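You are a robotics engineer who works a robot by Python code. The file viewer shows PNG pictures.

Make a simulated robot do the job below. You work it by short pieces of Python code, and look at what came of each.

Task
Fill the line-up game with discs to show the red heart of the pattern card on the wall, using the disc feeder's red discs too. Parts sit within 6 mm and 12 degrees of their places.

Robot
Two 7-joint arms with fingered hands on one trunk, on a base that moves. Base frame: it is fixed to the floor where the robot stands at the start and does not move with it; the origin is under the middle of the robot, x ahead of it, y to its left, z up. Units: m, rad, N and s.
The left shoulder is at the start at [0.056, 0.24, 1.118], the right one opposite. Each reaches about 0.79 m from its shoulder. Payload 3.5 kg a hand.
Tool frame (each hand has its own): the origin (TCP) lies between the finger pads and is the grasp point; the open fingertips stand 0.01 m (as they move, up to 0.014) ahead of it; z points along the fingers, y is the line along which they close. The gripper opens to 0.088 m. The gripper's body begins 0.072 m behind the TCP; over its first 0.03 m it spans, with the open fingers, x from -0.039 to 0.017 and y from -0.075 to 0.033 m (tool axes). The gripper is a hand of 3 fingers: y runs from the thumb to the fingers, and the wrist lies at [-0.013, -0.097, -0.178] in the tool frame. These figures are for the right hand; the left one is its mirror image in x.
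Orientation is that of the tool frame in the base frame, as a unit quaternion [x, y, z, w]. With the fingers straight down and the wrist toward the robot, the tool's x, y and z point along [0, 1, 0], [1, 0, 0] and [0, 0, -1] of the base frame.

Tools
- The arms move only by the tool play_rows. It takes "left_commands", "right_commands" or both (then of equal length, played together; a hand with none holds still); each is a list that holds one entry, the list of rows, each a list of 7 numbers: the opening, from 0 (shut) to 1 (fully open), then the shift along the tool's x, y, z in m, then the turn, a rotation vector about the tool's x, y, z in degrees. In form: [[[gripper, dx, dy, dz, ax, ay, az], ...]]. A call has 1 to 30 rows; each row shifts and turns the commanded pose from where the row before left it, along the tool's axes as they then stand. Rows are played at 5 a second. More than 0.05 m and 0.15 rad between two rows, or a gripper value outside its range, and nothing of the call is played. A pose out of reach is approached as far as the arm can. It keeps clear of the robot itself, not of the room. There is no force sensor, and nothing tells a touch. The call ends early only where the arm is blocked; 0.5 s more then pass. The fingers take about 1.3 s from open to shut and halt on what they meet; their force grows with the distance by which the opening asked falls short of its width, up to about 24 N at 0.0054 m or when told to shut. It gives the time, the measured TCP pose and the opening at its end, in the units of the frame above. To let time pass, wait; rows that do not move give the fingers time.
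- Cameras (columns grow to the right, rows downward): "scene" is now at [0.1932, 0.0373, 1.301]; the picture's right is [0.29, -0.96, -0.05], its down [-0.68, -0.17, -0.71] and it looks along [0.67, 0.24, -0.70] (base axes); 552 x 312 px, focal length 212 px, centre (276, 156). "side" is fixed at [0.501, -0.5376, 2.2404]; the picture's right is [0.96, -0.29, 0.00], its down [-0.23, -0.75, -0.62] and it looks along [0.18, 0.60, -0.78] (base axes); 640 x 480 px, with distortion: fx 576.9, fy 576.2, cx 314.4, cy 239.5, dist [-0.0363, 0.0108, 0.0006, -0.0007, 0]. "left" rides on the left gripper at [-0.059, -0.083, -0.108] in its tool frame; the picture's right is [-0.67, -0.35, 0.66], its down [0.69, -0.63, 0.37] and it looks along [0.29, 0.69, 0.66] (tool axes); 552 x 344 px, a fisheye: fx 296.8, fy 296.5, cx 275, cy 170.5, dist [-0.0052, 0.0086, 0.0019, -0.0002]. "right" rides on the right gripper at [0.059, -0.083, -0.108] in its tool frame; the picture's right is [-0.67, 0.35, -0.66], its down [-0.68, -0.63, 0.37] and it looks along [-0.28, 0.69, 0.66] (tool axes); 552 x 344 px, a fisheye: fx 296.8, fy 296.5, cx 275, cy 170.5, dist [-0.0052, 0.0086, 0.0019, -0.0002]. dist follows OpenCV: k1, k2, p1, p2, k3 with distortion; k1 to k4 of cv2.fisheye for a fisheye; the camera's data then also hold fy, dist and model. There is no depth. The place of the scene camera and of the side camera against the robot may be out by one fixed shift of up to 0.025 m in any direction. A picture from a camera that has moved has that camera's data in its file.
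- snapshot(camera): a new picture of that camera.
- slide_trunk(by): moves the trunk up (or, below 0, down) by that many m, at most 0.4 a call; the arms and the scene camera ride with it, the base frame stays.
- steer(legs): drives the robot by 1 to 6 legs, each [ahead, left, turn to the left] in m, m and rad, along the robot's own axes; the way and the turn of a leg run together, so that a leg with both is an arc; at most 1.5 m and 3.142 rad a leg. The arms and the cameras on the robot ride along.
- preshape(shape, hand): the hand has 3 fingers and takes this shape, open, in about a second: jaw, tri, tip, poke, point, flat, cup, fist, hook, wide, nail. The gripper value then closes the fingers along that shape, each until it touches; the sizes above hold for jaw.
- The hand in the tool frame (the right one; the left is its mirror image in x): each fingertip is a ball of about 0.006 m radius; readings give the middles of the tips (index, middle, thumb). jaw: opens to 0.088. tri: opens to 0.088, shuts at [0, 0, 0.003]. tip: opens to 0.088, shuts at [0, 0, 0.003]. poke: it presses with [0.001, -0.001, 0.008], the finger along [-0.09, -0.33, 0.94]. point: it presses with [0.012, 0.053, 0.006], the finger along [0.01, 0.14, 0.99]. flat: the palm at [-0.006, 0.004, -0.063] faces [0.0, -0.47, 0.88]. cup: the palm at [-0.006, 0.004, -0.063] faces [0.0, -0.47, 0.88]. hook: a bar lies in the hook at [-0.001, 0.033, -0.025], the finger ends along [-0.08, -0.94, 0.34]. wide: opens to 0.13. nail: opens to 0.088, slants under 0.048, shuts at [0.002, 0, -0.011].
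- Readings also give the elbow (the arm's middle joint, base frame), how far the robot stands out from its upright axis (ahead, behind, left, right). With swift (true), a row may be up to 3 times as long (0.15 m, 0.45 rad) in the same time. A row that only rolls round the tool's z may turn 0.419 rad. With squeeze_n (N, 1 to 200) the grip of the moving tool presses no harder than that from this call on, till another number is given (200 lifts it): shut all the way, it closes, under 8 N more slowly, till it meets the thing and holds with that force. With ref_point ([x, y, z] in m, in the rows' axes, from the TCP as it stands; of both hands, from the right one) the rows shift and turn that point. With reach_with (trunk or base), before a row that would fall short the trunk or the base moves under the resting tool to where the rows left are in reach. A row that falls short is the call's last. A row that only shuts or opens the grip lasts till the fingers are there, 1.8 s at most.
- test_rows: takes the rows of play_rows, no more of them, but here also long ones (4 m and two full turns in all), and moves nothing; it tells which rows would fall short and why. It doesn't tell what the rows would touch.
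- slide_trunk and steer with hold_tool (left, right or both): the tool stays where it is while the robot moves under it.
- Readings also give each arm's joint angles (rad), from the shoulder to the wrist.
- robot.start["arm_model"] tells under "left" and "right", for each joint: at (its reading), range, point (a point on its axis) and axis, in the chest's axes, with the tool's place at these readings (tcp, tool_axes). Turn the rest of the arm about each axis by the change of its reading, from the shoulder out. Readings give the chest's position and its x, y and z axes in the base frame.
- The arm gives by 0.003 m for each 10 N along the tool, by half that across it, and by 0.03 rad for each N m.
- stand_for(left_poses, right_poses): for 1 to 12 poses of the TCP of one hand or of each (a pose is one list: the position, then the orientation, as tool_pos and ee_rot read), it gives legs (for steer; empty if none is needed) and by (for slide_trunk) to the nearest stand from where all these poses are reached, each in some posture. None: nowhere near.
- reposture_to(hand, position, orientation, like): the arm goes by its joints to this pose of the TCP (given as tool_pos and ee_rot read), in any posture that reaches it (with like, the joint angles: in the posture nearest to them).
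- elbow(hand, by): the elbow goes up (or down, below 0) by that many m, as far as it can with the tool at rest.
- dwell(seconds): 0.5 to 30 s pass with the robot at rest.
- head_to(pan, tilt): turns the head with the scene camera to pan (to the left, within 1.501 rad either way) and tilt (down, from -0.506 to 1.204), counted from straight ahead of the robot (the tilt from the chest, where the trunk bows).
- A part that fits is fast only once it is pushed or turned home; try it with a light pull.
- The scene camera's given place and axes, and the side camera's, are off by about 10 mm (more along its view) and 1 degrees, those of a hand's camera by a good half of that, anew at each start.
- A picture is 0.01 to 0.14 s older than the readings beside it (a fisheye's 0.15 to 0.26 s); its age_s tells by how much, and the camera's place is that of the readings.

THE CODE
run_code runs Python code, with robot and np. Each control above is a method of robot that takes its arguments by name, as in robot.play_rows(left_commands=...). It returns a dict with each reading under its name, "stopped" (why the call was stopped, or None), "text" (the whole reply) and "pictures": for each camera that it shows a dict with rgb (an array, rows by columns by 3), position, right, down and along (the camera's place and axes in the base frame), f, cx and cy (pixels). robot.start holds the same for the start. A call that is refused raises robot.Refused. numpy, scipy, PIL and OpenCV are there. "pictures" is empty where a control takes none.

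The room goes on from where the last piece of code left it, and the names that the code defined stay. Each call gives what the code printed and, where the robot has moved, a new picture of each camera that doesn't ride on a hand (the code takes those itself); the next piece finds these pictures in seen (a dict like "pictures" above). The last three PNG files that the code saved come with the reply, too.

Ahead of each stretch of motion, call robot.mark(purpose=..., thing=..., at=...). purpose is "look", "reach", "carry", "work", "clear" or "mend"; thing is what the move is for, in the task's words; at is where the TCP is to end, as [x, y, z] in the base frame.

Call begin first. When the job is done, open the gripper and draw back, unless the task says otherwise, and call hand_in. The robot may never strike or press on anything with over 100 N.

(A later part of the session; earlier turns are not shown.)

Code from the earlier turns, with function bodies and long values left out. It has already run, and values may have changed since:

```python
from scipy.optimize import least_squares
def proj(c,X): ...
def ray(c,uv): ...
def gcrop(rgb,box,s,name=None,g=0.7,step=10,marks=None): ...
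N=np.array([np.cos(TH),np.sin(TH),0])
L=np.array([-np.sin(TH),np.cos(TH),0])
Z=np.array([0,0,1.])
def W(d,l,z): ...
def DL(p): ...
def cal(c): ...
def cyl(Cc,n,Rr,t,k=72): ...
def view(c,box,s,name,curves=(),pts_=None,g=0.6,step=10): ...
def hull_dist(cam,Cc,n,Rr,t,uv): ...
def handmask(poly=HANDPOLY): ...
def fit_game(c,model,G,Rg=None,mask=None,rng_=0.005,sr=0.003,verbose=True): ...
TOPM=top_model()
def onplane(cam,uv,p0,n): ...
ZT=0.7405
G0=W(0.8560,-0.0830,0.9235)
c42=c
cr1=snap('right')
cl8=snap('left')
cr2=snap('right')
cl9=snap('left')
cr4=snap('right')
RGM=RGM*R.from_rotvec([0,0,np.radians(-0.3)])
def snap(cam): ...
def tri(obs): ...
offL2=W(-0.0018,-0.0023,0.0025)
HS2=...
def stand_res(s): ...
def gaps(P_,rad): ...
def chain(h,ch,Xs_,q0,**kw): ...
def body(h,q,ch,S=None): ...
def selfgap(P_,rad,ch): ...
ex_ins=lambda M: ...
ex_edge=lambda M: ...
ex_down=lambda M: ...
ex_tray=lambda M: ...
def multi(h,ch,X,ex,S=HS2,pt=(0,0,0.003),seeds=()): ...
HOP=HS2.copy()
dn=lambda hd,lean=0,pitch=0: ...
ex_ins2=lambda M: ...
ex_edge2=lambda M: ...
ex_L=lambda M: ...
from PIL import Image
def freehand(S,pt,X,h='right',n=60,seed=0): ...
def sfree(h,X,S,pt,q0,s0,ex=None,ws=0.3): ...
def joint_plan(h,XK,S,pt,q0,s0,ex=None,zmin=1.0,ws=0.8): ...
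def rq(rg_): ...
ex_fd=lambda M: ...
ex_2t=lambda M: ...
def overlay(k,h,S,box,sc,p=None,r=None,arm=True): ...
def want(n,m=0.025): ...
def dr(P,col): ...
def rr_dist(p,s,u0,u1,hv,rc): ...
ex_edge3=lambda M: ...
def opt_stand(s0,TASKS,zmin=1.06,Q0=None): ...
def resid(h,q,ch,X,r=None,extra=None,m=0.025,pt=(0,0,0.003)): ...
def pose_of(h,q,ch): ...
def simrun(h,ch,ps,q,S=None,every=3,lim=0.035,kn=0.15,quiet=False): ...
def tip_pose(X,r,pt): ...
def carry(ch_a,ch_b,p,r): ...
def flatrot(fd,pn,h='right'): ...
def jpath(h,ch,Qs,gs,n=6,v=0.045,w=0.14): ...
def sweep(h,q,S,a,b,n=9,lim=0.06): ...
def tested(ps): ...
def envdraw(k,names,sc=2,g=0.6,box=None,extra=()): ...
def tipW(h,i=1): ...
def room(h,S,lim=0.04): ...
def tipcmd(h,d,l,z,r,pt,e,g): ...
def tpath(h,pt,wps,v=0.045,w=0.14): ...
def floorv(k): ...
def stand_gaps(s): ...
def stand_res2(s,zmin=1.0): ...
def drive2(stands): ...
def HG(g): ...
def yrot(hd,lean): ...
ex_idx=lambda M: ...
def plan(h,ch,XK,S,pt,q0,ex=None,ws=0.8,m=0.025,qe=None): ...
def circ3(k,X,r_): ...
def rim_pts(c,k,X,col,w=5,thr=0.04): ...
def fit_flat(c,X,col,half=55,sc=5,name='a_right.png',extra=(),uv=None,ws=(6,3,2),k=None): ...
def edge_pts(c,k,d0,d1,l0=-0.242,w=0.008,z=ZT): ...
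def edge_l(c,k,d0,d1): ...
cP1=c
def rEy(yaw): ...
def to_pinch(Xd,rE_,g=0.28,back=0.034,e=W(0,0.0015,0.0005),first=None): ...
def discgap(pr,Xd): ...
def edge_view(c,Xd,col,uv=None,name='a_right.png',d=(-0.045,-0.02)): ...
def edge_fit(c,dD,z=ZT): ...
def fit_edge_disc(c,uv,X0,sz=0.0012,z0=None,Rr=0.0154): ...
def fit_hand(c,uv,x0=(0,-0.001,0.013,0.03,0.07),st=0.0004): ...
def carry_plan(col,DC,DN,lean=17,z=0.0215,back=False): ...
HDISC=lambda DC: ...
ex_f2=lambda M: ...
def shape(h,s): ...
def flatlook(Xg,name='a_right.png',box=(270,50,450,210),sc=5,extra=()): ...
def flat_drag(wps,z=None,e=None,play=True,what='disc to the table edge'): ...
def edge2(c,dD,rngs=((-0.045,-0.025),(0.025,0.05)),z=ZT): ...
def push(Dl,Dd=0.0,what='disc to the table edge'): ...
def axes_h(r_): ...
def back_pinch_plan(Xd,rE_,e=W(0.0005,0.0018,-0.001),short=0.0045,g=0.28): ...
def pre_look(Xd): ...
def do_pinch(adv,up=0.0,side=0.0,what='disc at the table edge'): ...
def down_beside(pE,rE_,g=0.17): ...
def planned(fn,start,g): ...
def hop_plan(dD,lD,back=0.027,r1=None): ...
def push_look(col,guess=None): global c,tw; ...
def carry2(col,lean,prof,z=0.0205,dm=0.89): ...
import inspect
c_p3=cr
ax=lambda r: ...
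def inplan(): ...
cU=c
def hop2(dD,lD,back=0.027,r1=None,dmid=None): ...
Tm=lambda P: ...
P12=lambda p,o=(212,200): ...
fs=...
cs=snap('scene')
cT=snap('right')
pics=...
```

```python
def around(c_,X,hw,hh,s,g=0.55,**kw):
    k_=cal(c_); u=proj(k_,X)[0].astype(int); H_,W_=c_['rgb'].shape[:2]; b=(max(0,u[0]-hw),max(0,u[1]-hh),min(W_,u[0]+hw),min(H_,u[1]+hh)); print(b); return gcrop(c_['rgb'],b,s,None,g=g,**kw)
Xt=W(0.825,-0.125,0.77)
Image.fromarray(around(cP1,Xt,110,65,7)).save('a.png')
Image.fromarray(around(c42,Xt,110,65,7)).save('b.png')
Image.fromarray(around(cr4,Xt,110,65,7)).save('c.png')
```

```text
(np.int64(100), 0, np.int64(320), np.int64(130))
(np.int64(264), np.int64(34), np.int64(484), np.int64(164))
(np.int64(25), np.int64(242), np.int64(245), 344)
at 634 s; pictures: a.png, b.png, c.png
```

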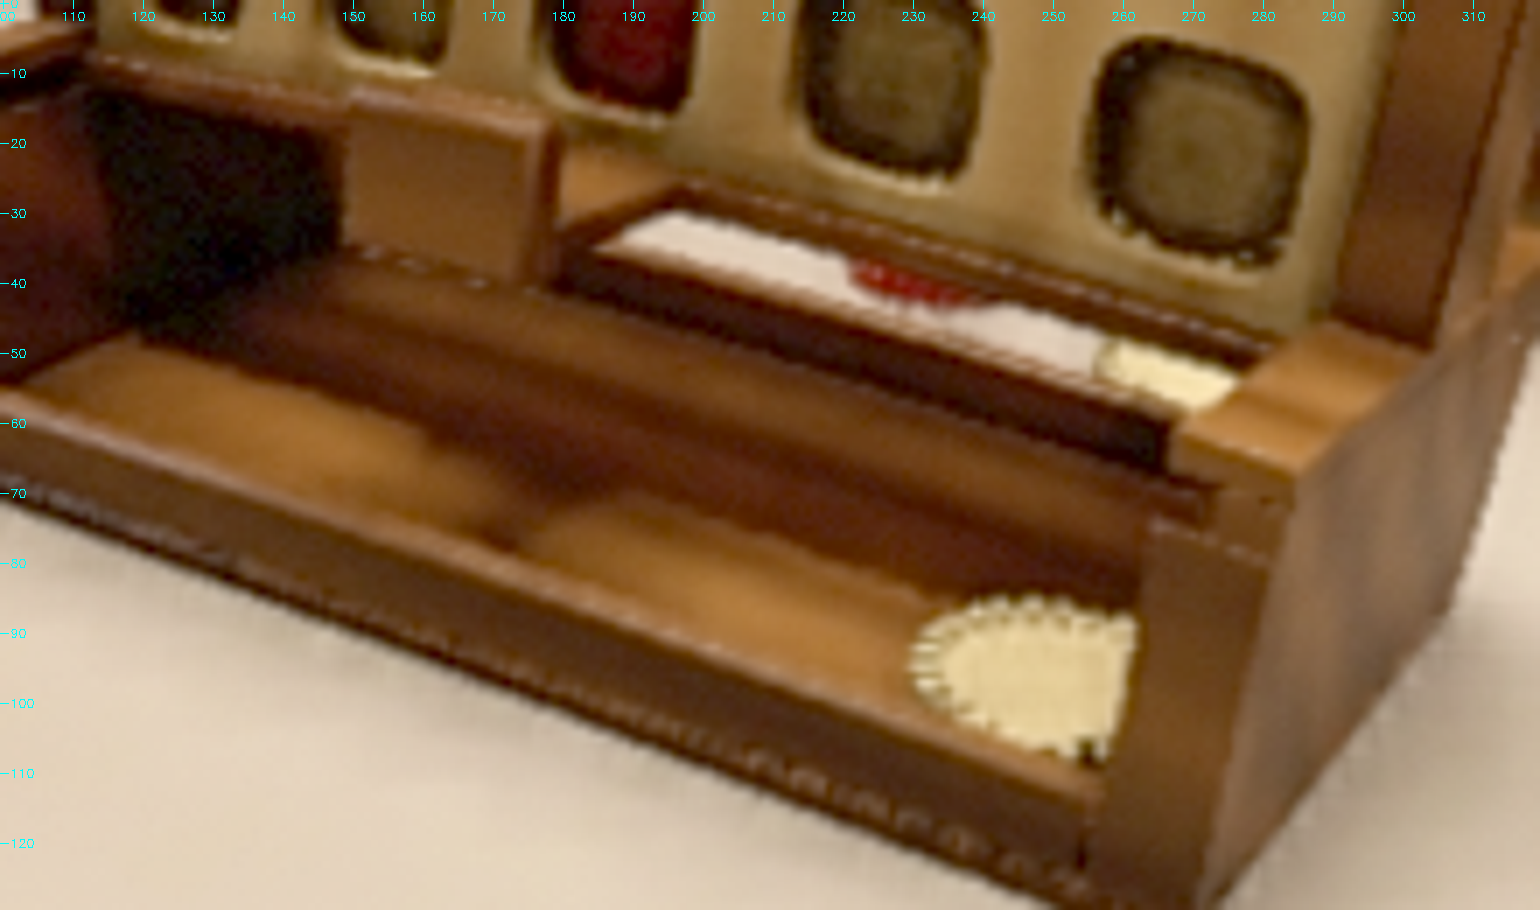

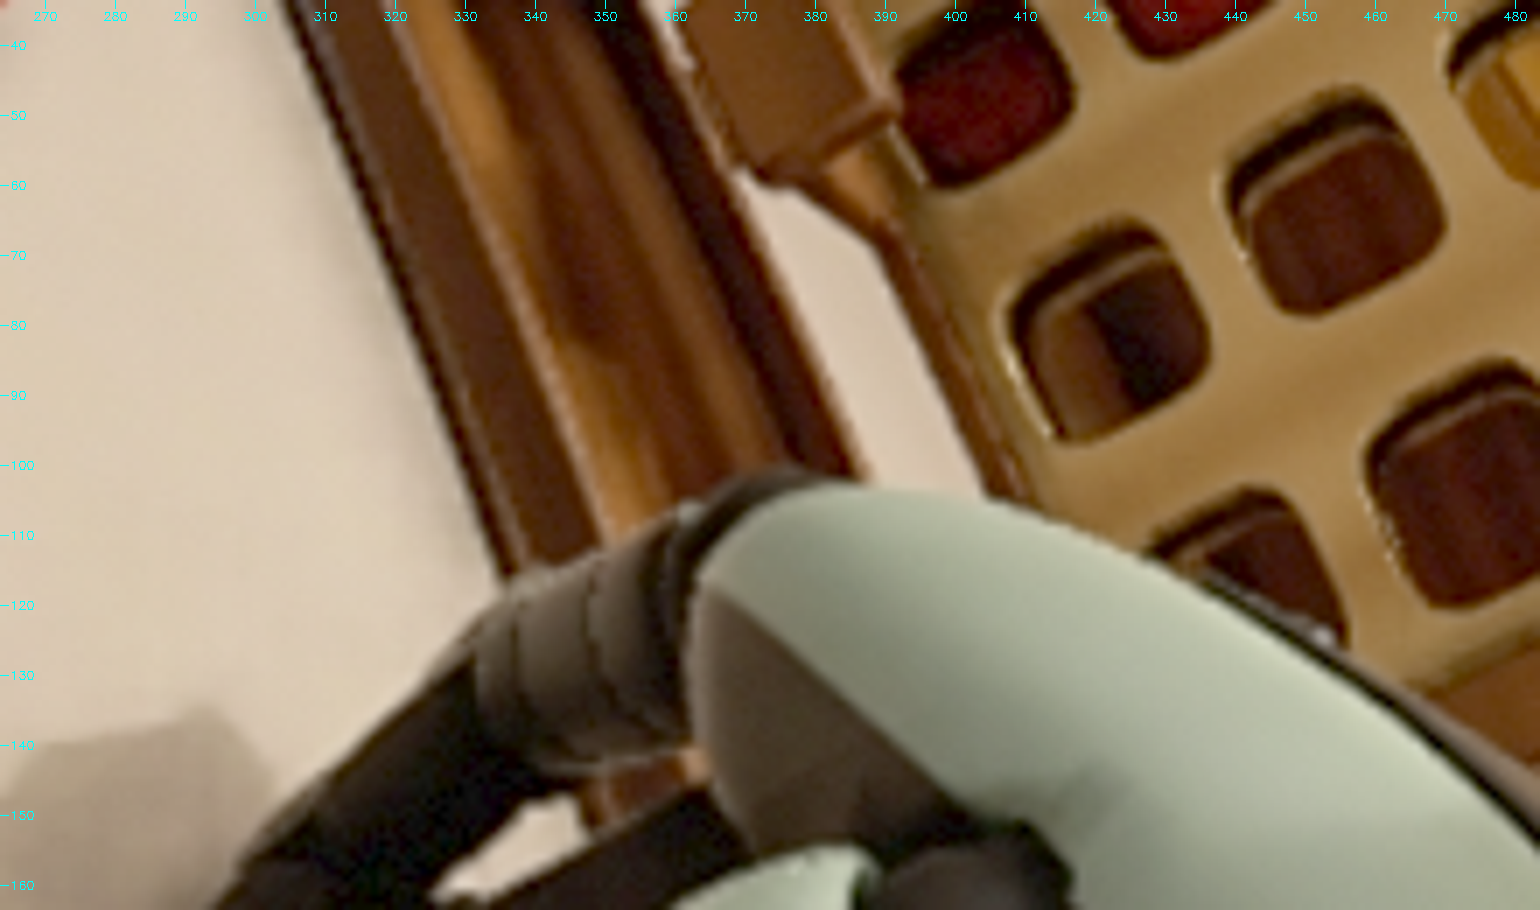

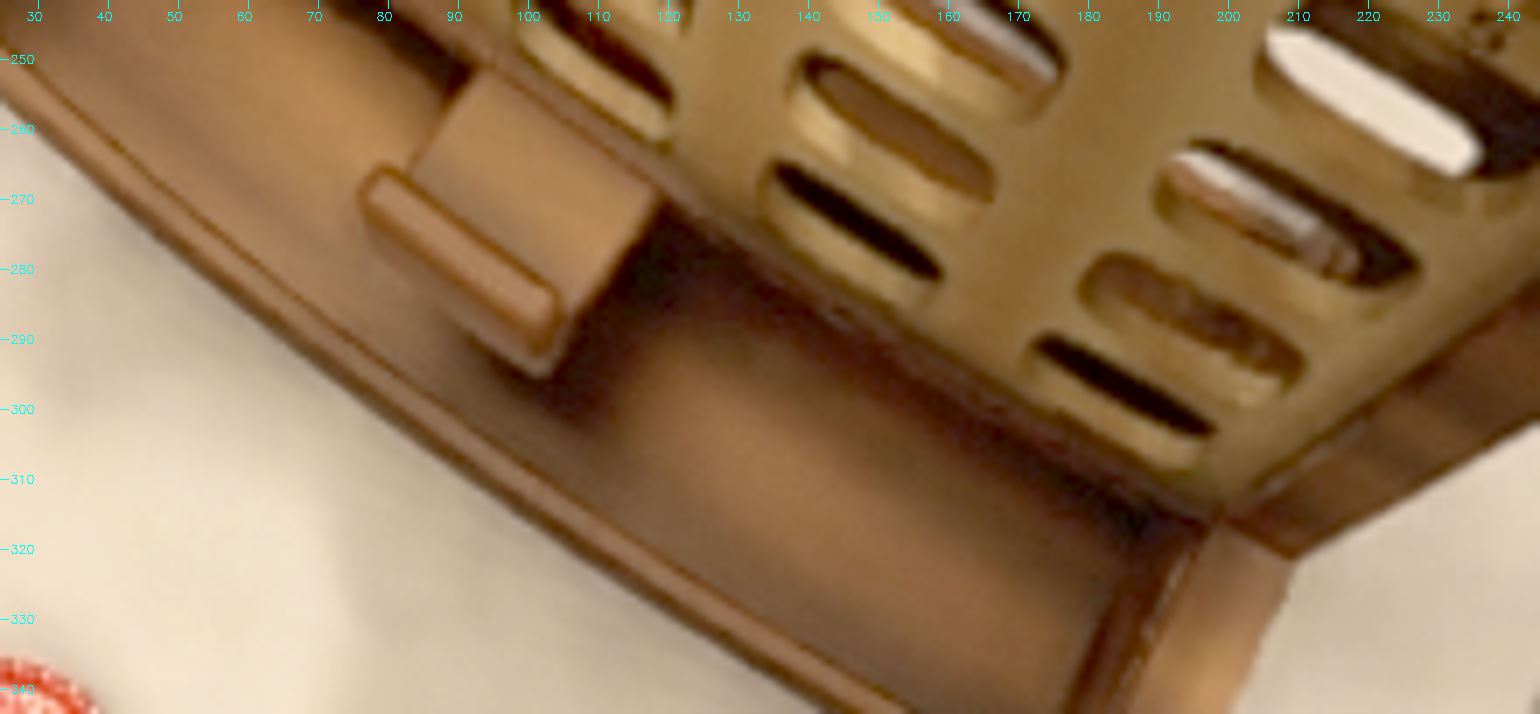

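```python
def gk(c_):
    "the hand camera, moved so that the game lies at its nominal place"
    Gf_,Rf_,cc_=fit_game(c_,TOPM,G0,mask=handmask()); k_=dict(cc_); dR_=RGM*Rf_.inv()
    k_['position']=G0+dR_.apply(cc_['position']-Gf_)
    for a in('right','down','along'): k_[a]=dR_.apply(cc_[a])
    return k_
kT=gk(cT); k4_=gk(cr4); kP=cal(cP1); k42=cal(c42)
for nm,obs in dict(hTR=[(kP,(175.5,18.5)),(k4_,(101.5,292)),(kT,(183,336))],hTL=[(kP,(149,14.5)),(k4_,(76,270)),(kT,(153,321.5))],hBR=[(kP,(175,41)),(k4_,(102,295.5))],
   rootR=[(kP,(197,26)),(k4_,(119,270)),(kT,(192.5,311))],wallIn=[(kP,(290,45.5)),(k4_,(199,316))],wallOut=[(kP,(304,49.5)),(k4_,(209.5,321.3))]).items():
    X,e=tri(obs); print(nm,DL(X).round(4),e)
zt_=0.787
print('wall front top',[DL(x).round(4) for x in onplane(kP,[(267,61.5),(285,67.5)],W(0,0,zt_),Z)])
print('wall foot',[DL(x).round(4) for x in onplane(kP,[(271.5,129),(306.5,87)],W(0,0,ZT),Z)])
print('lip bottom',[DL(x).round(4) for x in onplane(kP,[(130,82),(200,110),(245,128)],W(0,0,ZT),Z)])
for z in(0.753,0.755,0.757): print('lip top',z,[DL(x).round(4) for x in onplane(kP,[(130,67),(200,93.5),(255,115),(200,91)],W(0,0,z),Z)],[DL(x).round(4) for x in onplane(k4_,[(70,285),(140,335),(70,289.5)],W(0,0,z),Z)])
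Image.fromarray(np.hstack([gcrop(cT['rgb'],(205,320,255,344),14,None,g=0.7,step=5)])).save('a.png'); Image.fromarray(gcrop(cP1['rgb'],(220,75,275,120),14,None,g=0.7,step=5)).save('b.png')
```

```text
game fit: off mm [0.2 1.5 0.4] rot deg [ 0.04 -0.   -0.09] n 247 rms 0.37
game fit: off mm [-1.6  0.3 -0.6] rot deg [-0.07 -0.    0.12] n 304 rms 0.27
hTR [ 0.8154 -0.0962  0.8034] [[-0.3, 0.4], [-0.0, -1.7], [0.4, 1.4]]
hTL [ 0.8161 -0.0691  0.8021] [[-0.2, 0.2], [-0.8, 0.2], [0.9, -0.4]]
hBR [ 0.8158 -0.0965  0.7857] [[-0.3, 0.0], [0.3, -0.0]]
rootR [ 0.8436 -0.0966  0.7907] [[-0.8, 0.3], [0.3, -0.8], [0.5, 0.6]]
wallIn [ 0.8439 -0.1763  0.7964] [[-0.8, 0.0], [0.6, 0.1]]
wallOut [ 0.8442 -0.1867  0.7967] [[-1.1, 0.0], [0.9, 0.1]]
wall front top [array([ 0.8244, -0.1689,  0.787 ]), array([ 0.8246, -0.1822,  0.787 ])]
wall foot [array([ 0.8165, -0.1853,  0.7405]), array([ 0.9028, -0.1872,  0.7405])]
lip bottom [array([ 0.808 , -0.0529,  0.7405]), array([ 0.806 , -0.1299,  0.7405]), array([ 0.8057, -0.1687,  0.7405])]
lip top 0.753 [array([ 0.8117, -0.0502,  0.753 ]), array([ 0.8086, -0.1273,  0.753 ]), array([ 0.8076, -0.1737,  0.753 ]), array([ 0.8117, -0.1252,  0.753 ])] [array([ 0.8114, -0.0606,  0.753 ]), array([ 0.8096, -0.1411,  0.753 ]), array([ 0.8078, -0.0632,  0.753 ])]
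lip top 0.755 [array([ 0.8088, -0.0534,  0.755 ]), array([ 0.8057, -0.1291,  0.755 ]), array([ 0.8047, -0.1747,  0.755 ]), array([ 0.8088, -0.1271,  0.755 ])] [array([ 0.8111, -0.0611,  0.755 ]), array([ 0.8093, -0.1411,  0.755 ]), array([ 0.8075, -0.0636,  0.755 ])]
lip top 0.757 [array([ 0.8058, -0.0565,  0.757 ]), array([ 0.8028, -0.1309,  0.757 ]), array([ 0.8018, -0.1757,  0.757 ]), array([ 0.8058, -0.1289,  0.757 ])] [array([ 0.8108, -0.0616,  0.757 ]), array([ 0.809, -0.141,  0.757]), array([ 0.8072, -0.0641,  0.757 ])]
at 634 s; pictures: a.png, b.png
```

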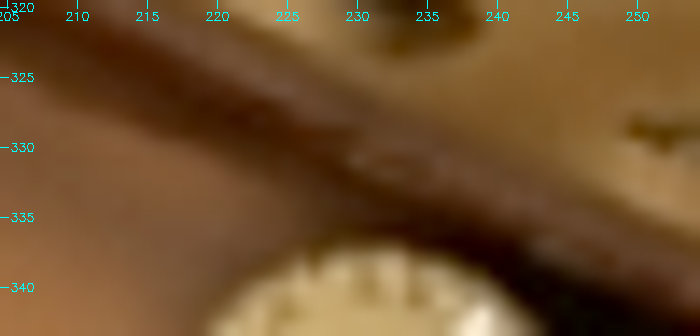

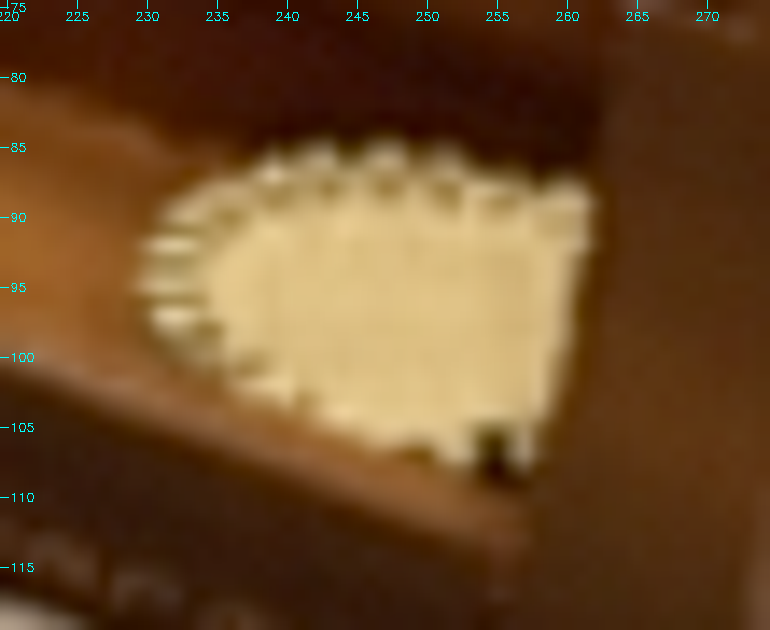

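```python
uP=[(229.3,95),(230,91.5),(233,88.5),(238.5,85.5),(243,84.7),(247.5,84.7),(252,85.5),(260.5,87.7)]; uT=[(220,343),(223,340),(227,337.5),(231,336.8),(235,337.3),(239,339.5),(242,343)]
so=least_squares(lambda x:np.r_[hull_dist(kP,W(*x),Z,0.0155,0.0062,np.array(uP)),hull_dist(kT,W(*x),Z,0.0155,0.0062,np.array(uT))],[0.829,-0.157,0.748],x_scale=0.001); print(so.x.round(4),so.fun.round(1)); XT=W(*so.x)
print('wall front top',[DL(x).round(4) for x in onplane(kP,[(267,61.5),(285,67.5)],W(0,0,0.7965),Z)])
# the floor's edge along the left wall and the back lip
print('left wall/floor',[DL(x).round(4) for x in onplane(kP,[(104,54),(118,47.5)],W(0,0.0095,0),L)])
Image.fromarray(view(kP,(100,0,320,130),7,None,curves=list(cyl(XT,Z,0.0155,0.0062)),g=0.5)).save('a.png')
print(HS2.round(4)); print(HOP.round(4))
```

```text
[ 0.8337 -0.1575  0.7485] [ 0.5  0.4 -0.5 -0.   0.1  0.1 -0.2  0.1 -1.  -0.6  0.5  0.6  0.6  0.2 -0.5]
wall front top [array([ 0.803 , -0.1761,  0.7965]), array([ 0.8031, -0.1879,  0.7965])]
left wall/floor [array([0.8308, 0.0095, 0.7456]), array([0.851 , 0.0095, 0.7456])]
[[ 0.      0.005   0.003   0.0065]
 [ 0.     -0.006   0.002   0.007 ]
 [ 0.001   0.016  -0.015   0.008 ]
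 [ 0.003   0.026  -0.035   0.01  ]
 [ 0.003   0.027  -0.055   0.012 ]
 [-0.013   0.026  -0.05    0.012 ]
 [-0.004   0.017  -0.075   0.019 ]
 [ 0.     -0.016  -0.015   0.009 ]
 [ 0.     -0.027  -0.035   0.012 ]
 [ 0.     -0.035  -0.06    0.018 ]
 [-0.009  -0.008  -0.092   0.026 ]
 [-0.008  -0.042  -0.095   0.028 ]
 [-0.013  -0.047  -0.131   0.039 ]
 [-0.013  -0.07   -0.153   0.043 ]
 [-0.013  -0.097  -0.178   0.049 ]
 [ 0.064  -0.092  -0.118   0.023 ]
 [ 0.035  -0.075  -0.128   0.014 ]]
[[ 0.      0.024   0.003   0.0065]
 [ 0.     -0.024   0.002   0.007 ]
 [ 0.001   0.032  -0.016   0.008 ]
 [ 0.003   0.037  -0.037   0.01  ]
 [ 0.003   0.033  -0.057   0.012 ]
 [-0.013   0.03   -0.05    0.012 ]
 [-0.004   0.017  -0.075   0.019 ]
 [ 0.     -0.031  -0.016   0.009 ]
 [ 0.     -0.038  -0.036   0.012 ]
 [ 0.     -0.04   -0.06    0.018 ]
 [-0.009  -0.008  -0.092   0.026 ]
 [-0.008  -0.042  -0.095   0.028 ]
 [-0.013  -0.047  -0.131   0.039 ]
 [-0.013  -0.07   -0.153   0.043 ]
 [-0.013  -0.097  -0.178   0.049 ]
 [ 0.064  -0.092  -0.118   0.023 ]
 [ 0.035  -0.075  -0.128   0.014 ]]
at 634 s; pictures: a.png
```

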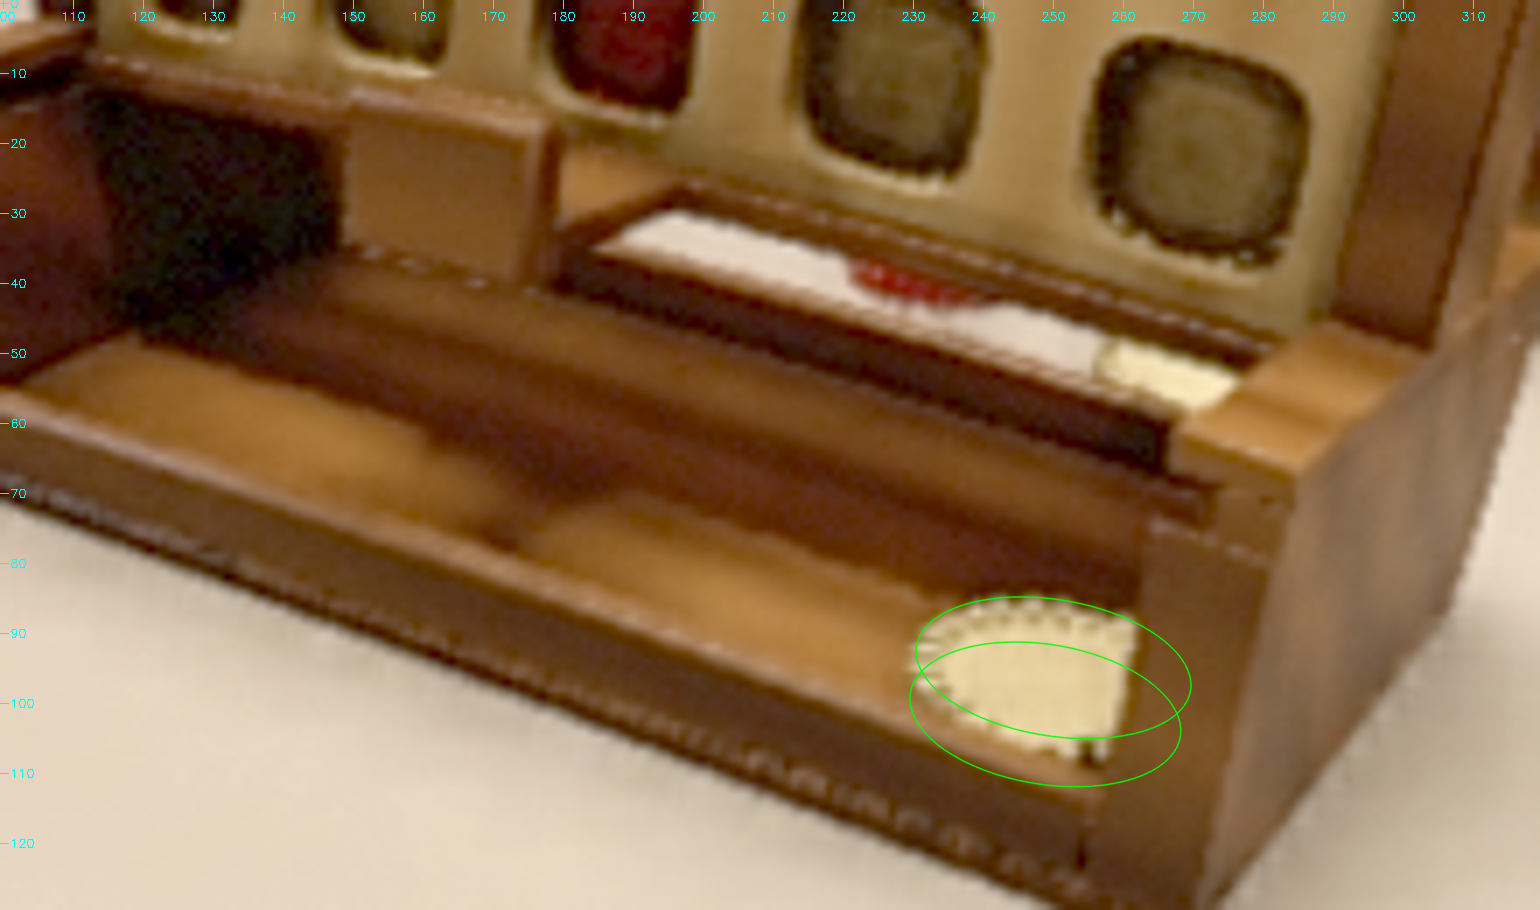

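```python
def HF(g):
    "the right hand in the tip shape, densely"
    S=HG(g); mid=np.array([[-0.009,0.022,-0.059,0.012],[-0.009,0.018,-0.023,0.009],[-0.008,-0.005,-0.028,0.008],[-0.007,-0.0025,-0.045,0.007]])
    ch=[S[[0,2,3,4]],S[[1,7,8,9,11]],mid]; o=[]
    for c_ in ch:
        for a,b in zip(c_[:-1],c_[1:]): o+=[a+(b-a)*t for t in(0,1/3,2/3)]
        o.append(c_[-1])
    return np.vstack([o,S[[6,10,12,13,14,15,16]]])
def showhand(k_,p,r,S,hw=110,s=4,g=0.5):
    u=proj(k_,p+r.apply([0,0,-0.04]))[0].astype(int); H_,W_=k_['rgb'].shape[:2]; b=(max(0,u[0]-hw),max(0,u[1]-hw),min(W_,u[0]+hw),min(H_,u[1]+hw))
    return np.hstack([gcrop(k_['rgb'],b,s,None,g=g),view(k_,b,s,None,curves=[circ3(k_,p+r.apply(a[:3]),a[3]) for a in S],g=g)])
print(cr2['tips'],cr1['tips'],cl9.get('clock'),[k for k in cl9 if k!='rgb'])
g_=lambda c_:(c_['tips'][0,1]-c_['tips'][2,1]-0.012)/0.088
Image.fromarray(showhand(cal(cl9),cr2['tp'],cr2['tr'],HF(g_(cr2))[:33])).save('a.png')
Image.fromarray(showhand(cal(cT),cT['tp'],cT['tr'],HF(g_(cT))[:33],hw=130,s=3)).save('b.png')
Image.fromarray(showhand(cal(cP1),cP1['tp'],cP1['tr'],HF(g_(cP1))[:33],hw=130,s=3)).save('c.png'); print(cP1['tips'])
```

```text
[[ 0.0022  0.0076  0.004 ]
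 [-0.0083 -0.0028 -0.0403]
 [-0.0005 -0.0076  0.0032]] [[ 0.0006  0.0177  0.0037]
 [-0.0063 -0.0028 -0.0386]
 [-0.0002 -0.0192  0.0034]] None ['position', 'right', 'down', 'along', 'f', 'cx', 'cy', 'fy', 'dist', 'model', 'age_s', 'cam', 'tp', 'tr', 'tips', 'id']
[[ 0.0008  0.0107  0.0027]
 [-0.0061 -0.0031 -0.0403]
 [ 0.0006 -0.0097  0.0023]]
at 634 s; pictures: a.png, b.png, c.png
```

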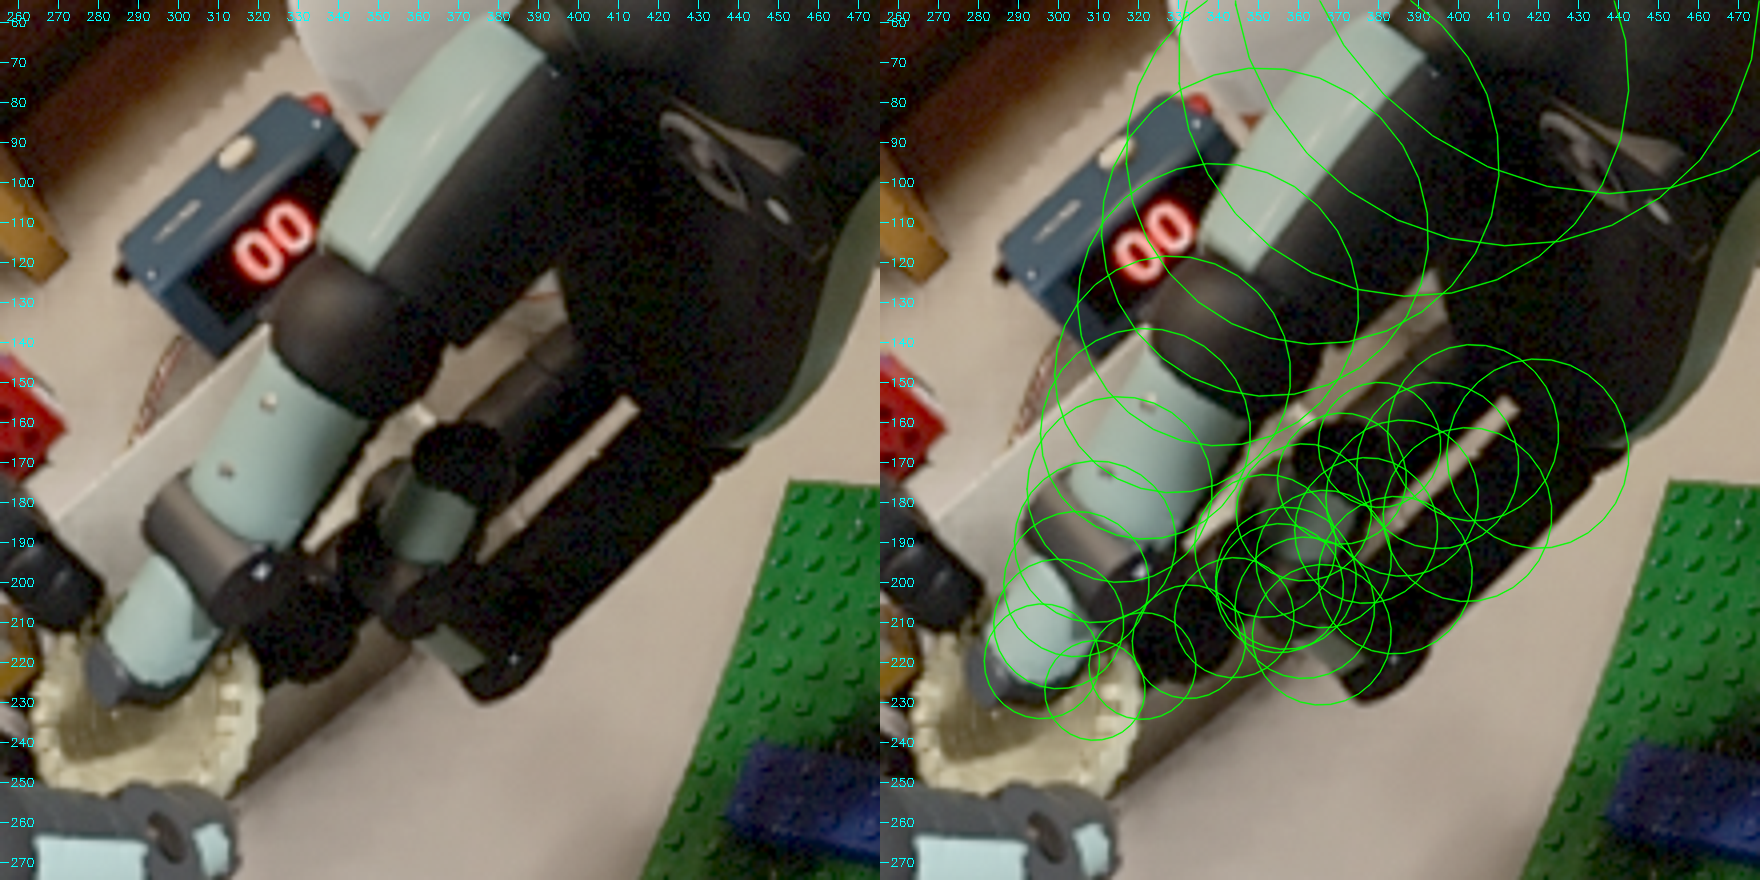

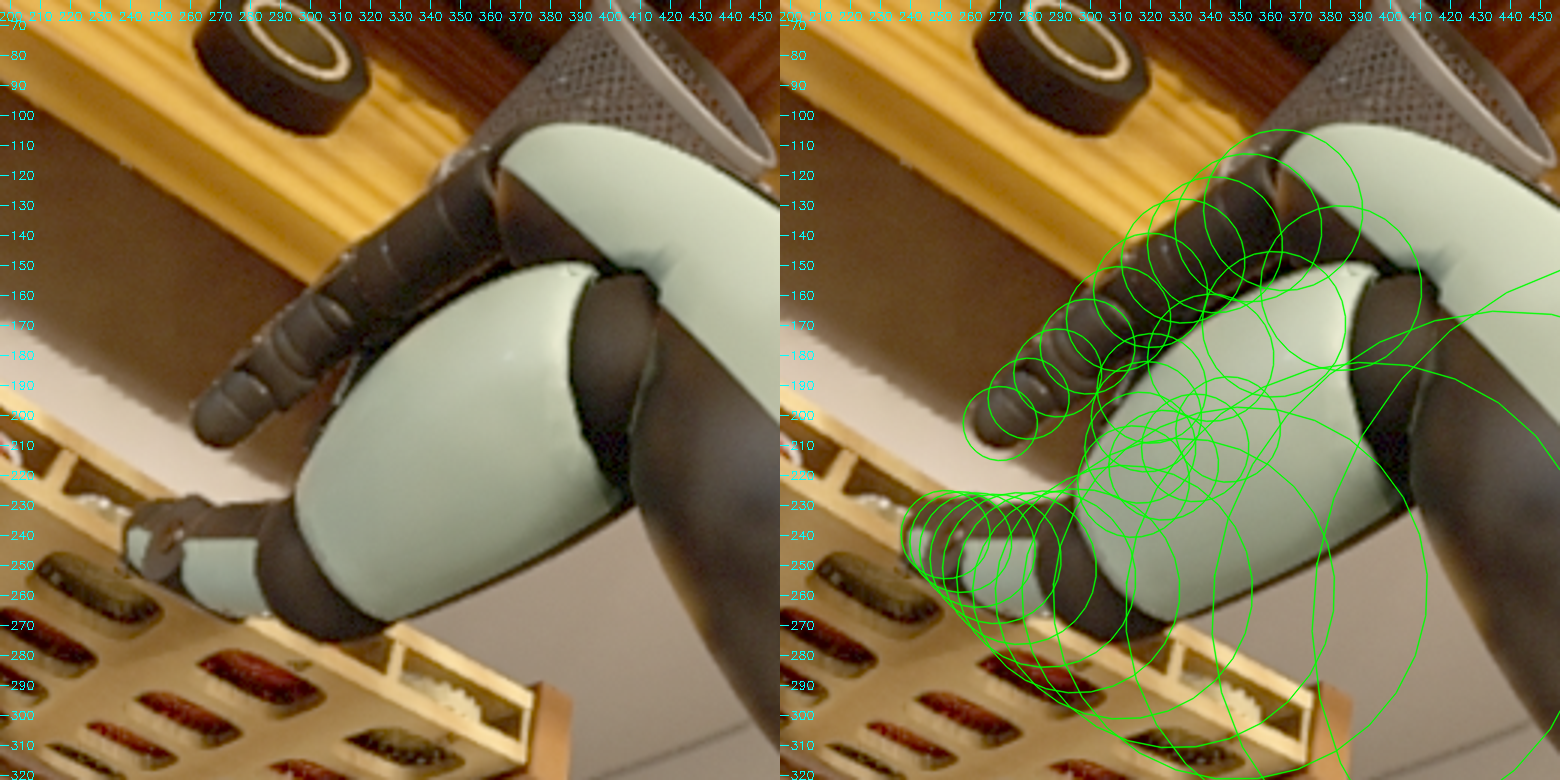

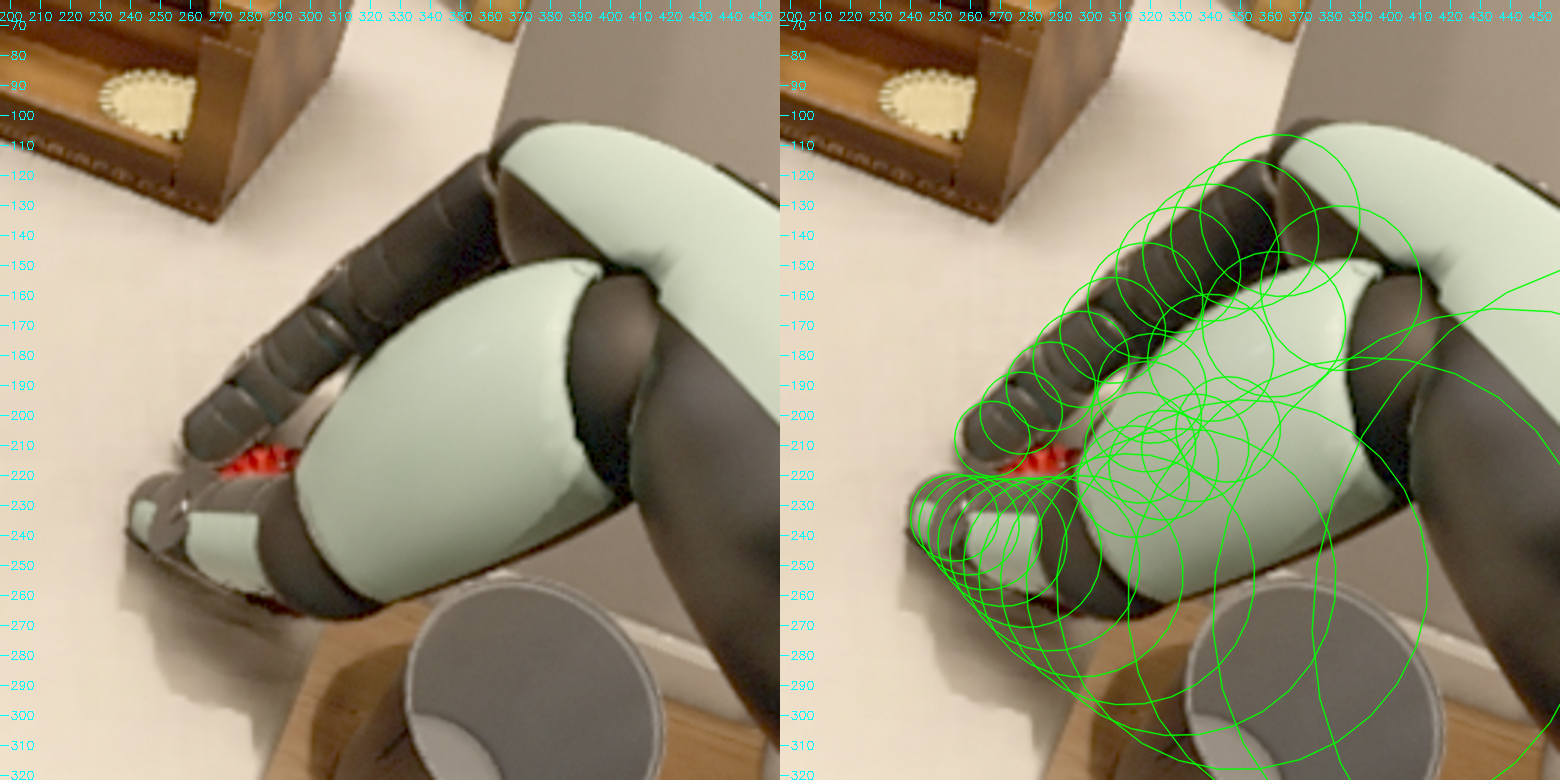

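```python
Image.fromarray(np.hstack([gcrop(cr2['rgb'],(220,110,430,300),4,None,g=0.5),gcrop(cr1['rgb'],(220,110,430,300),4,None,g=0.5)])).save('a.png')
Image.fromarray(np.hstack([gcrop(cl9['rgb'],(260,40,470,260),4,None,g=0.35),gcrop(cl8['rgb'],(260,10,470,230),4,None,g=0.35)])).save('b.png')
print(DL(cr2['tp']),DL(cr1['tp']),cl8['id'],cr1['id'],cl9['id'],cr2['id'])
```

```text
[0.5846 0.182  0.8595] [0.5825 0.141  0.8623] 64 63 66 65
at 634 s; pictures: a.png, b.png
```

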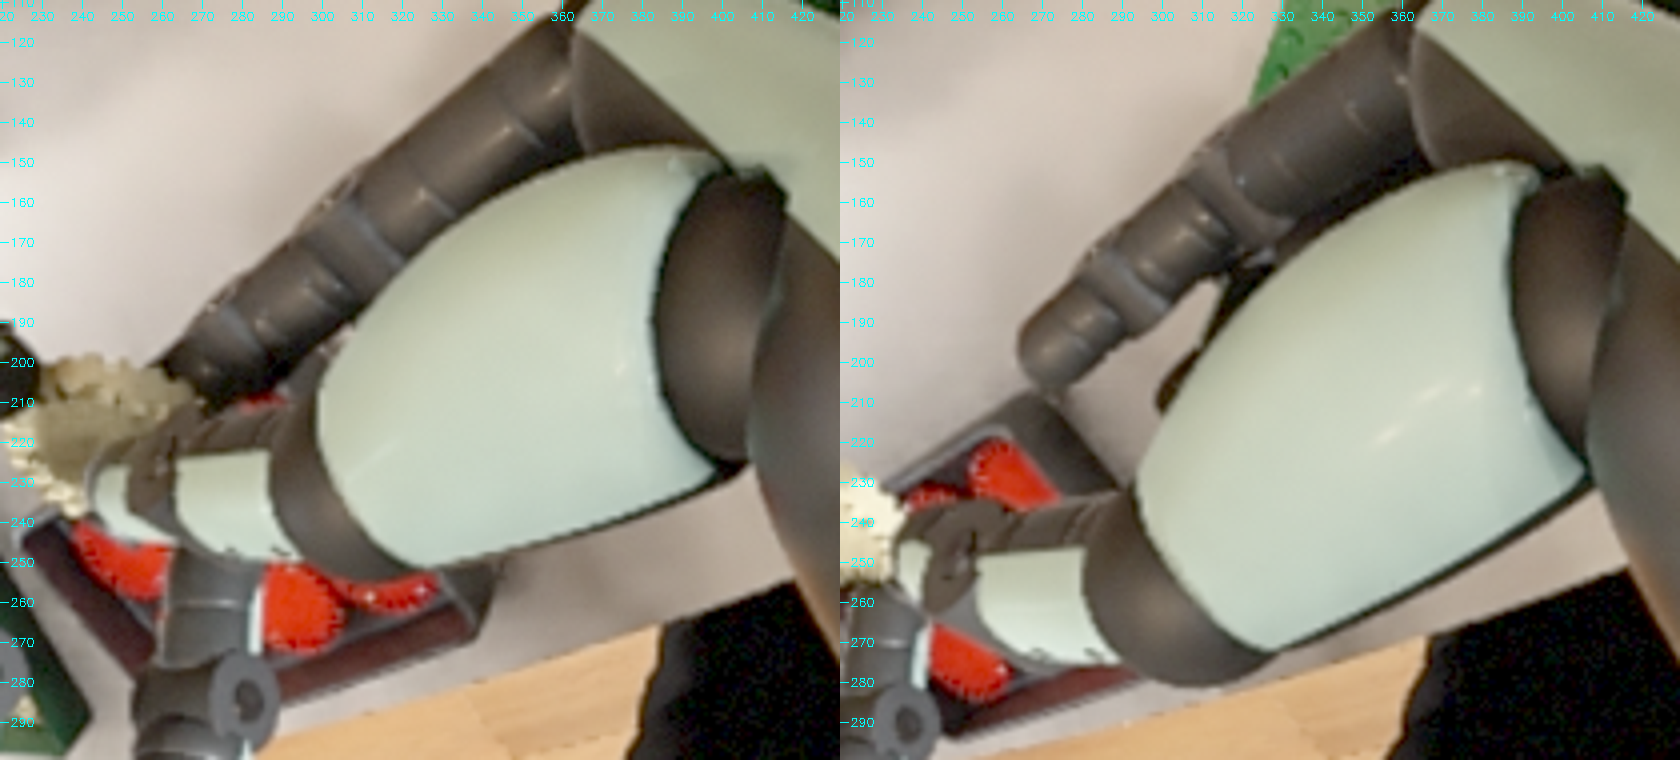

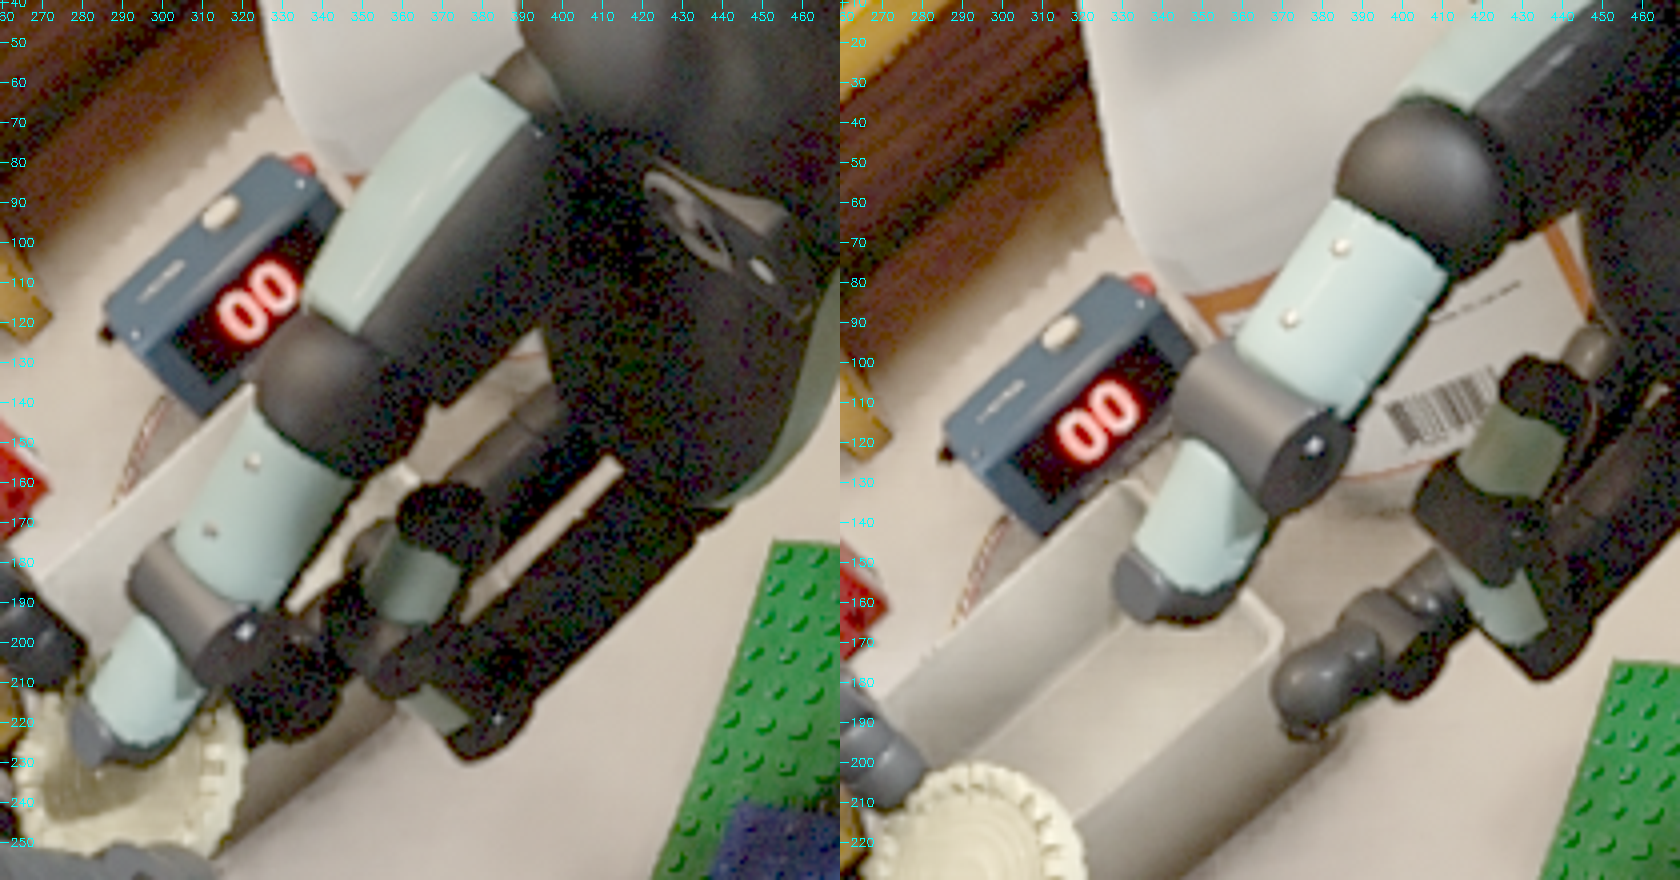

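```python
def tl_(cR,X): return cR['tr'].inv().apply(X-cR['tp'])
for cR,cL_,d_ in((cr2,cl9,dict(MCP=((311,231),(344.5,138.5),21),IP=((263,230),(307.5,190),12),CMC=((410,188),(402,70),22),tip=((251,227),(294,219),12),iPIP=((314,171),(356,180),9),iDIP=((281,195),(332,212),9))),
                 (cr1,cl8,dict(MCP=((306,255),(406.5,56),23),IP=((254,254),(363.5,114),12),tip=((243,247),(347,153),12),iPIP=((322,160),(430,138),9),iDIP=((292,182),(399,169),9),itip=((274,196),(377,181),10)))):
    a,b=cal(cR),cal(cL_)
    for nm,(u1,u2,rp) in d_.items():
        X,e=tri([(a,u1),(b,u2)]); print(nm,(tl_(cR,X)*1000).round(1),e,'r',round(rp/297*np.linalg.norm(X-b['position'])*1000,1))
b=cal(cl8); xa=cr1['tr'].apply([1,0,0])
for nm,uv,x in(('mPIP',(438,168),-0.015),('mDIP',(427,145),-0.014),('mtip',(434,110),-0.0063)): print(nm,(tl_(cr1,onplane(b,[uv],cr1['tp']+x*xa,xa)[0])*1000).round(1))
b=cal(cl9); xa=cr2['tr'].apply([1,0,0])
for nm,uv,x in(('mPIP',(383,219),-0.015),('mDIP',(359,206),-0.014),('mtip',(371,171),-0.0083),('mknuckle',(425,160),-0.009)): print(nm,(tl_(cr2,onplane(b,[uv],cr2['tp']+x*xa,xa)[0])*1000).round(1))
```

```text
MCP [  2.3 -22.4 -41.9] [[0.9, -0.2], [-0.8, 0.1]] r 8.8
IP [  3.7 -13.9 -12.6] [[2.1, -0.7], [-2.0, -0.1]] r 5.5
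CMC [  5.7 -23.1 -80.9] [[-0.4, 0.0], [0.2, -0.1]] r 9.7
tip [ 2.1 -6.1  3.6] [[1.2, -0.4], [-1.3, -0.1]] r 5.9
iPIP [  5.5  12.3 -31.4] [[-3.0, 0.8], [2.6, -0.3]] r 4.7
iDIP [ 1.8 11.3 -9.4] [[1.6, -0.5], [-1.6, 0.0]] r 4.7
MCP [  1.5 -32.5 -42.9] [[1.3, -0.0], [-1.0, 0.1]] r 9.5
IP [  2.5 -26.4 -13.4] [[2.9, -0.4], [-2.8, -0.4]] r 5.0
tip [  0.8 -17.8   3. ] [[2.1, -0.3], [-2.2, -0.4]] r 5.2
iPIP [  1.9  24.1 -33. ] [[2.9, 0.1], [-2.5, 0.1]] r 5.0
iDIP [-0.1 22.4 -9.7] [[0.6, -0.0], [-0.6, -0.0]] r 4.9
itip [ 0.1 17.1  2.6] [[-0.7, 0.1], [0.7, 0.1]] r 5.3
mPIP [-15.   24.3 -25.2]
mDIP [-14.    0.9 -26.2]
mtip [ -6.3  -3.2 -39.9]
mPIP [-15.   24.4 -27.3]
mDIP [-14.   -0.9 -25.8]
mtip [ -8.3  -6.5 -40.5]
mknuckle [ -9.   19.8 -63.5]
at 634 s; pictures: none, as the robot has not moved
```

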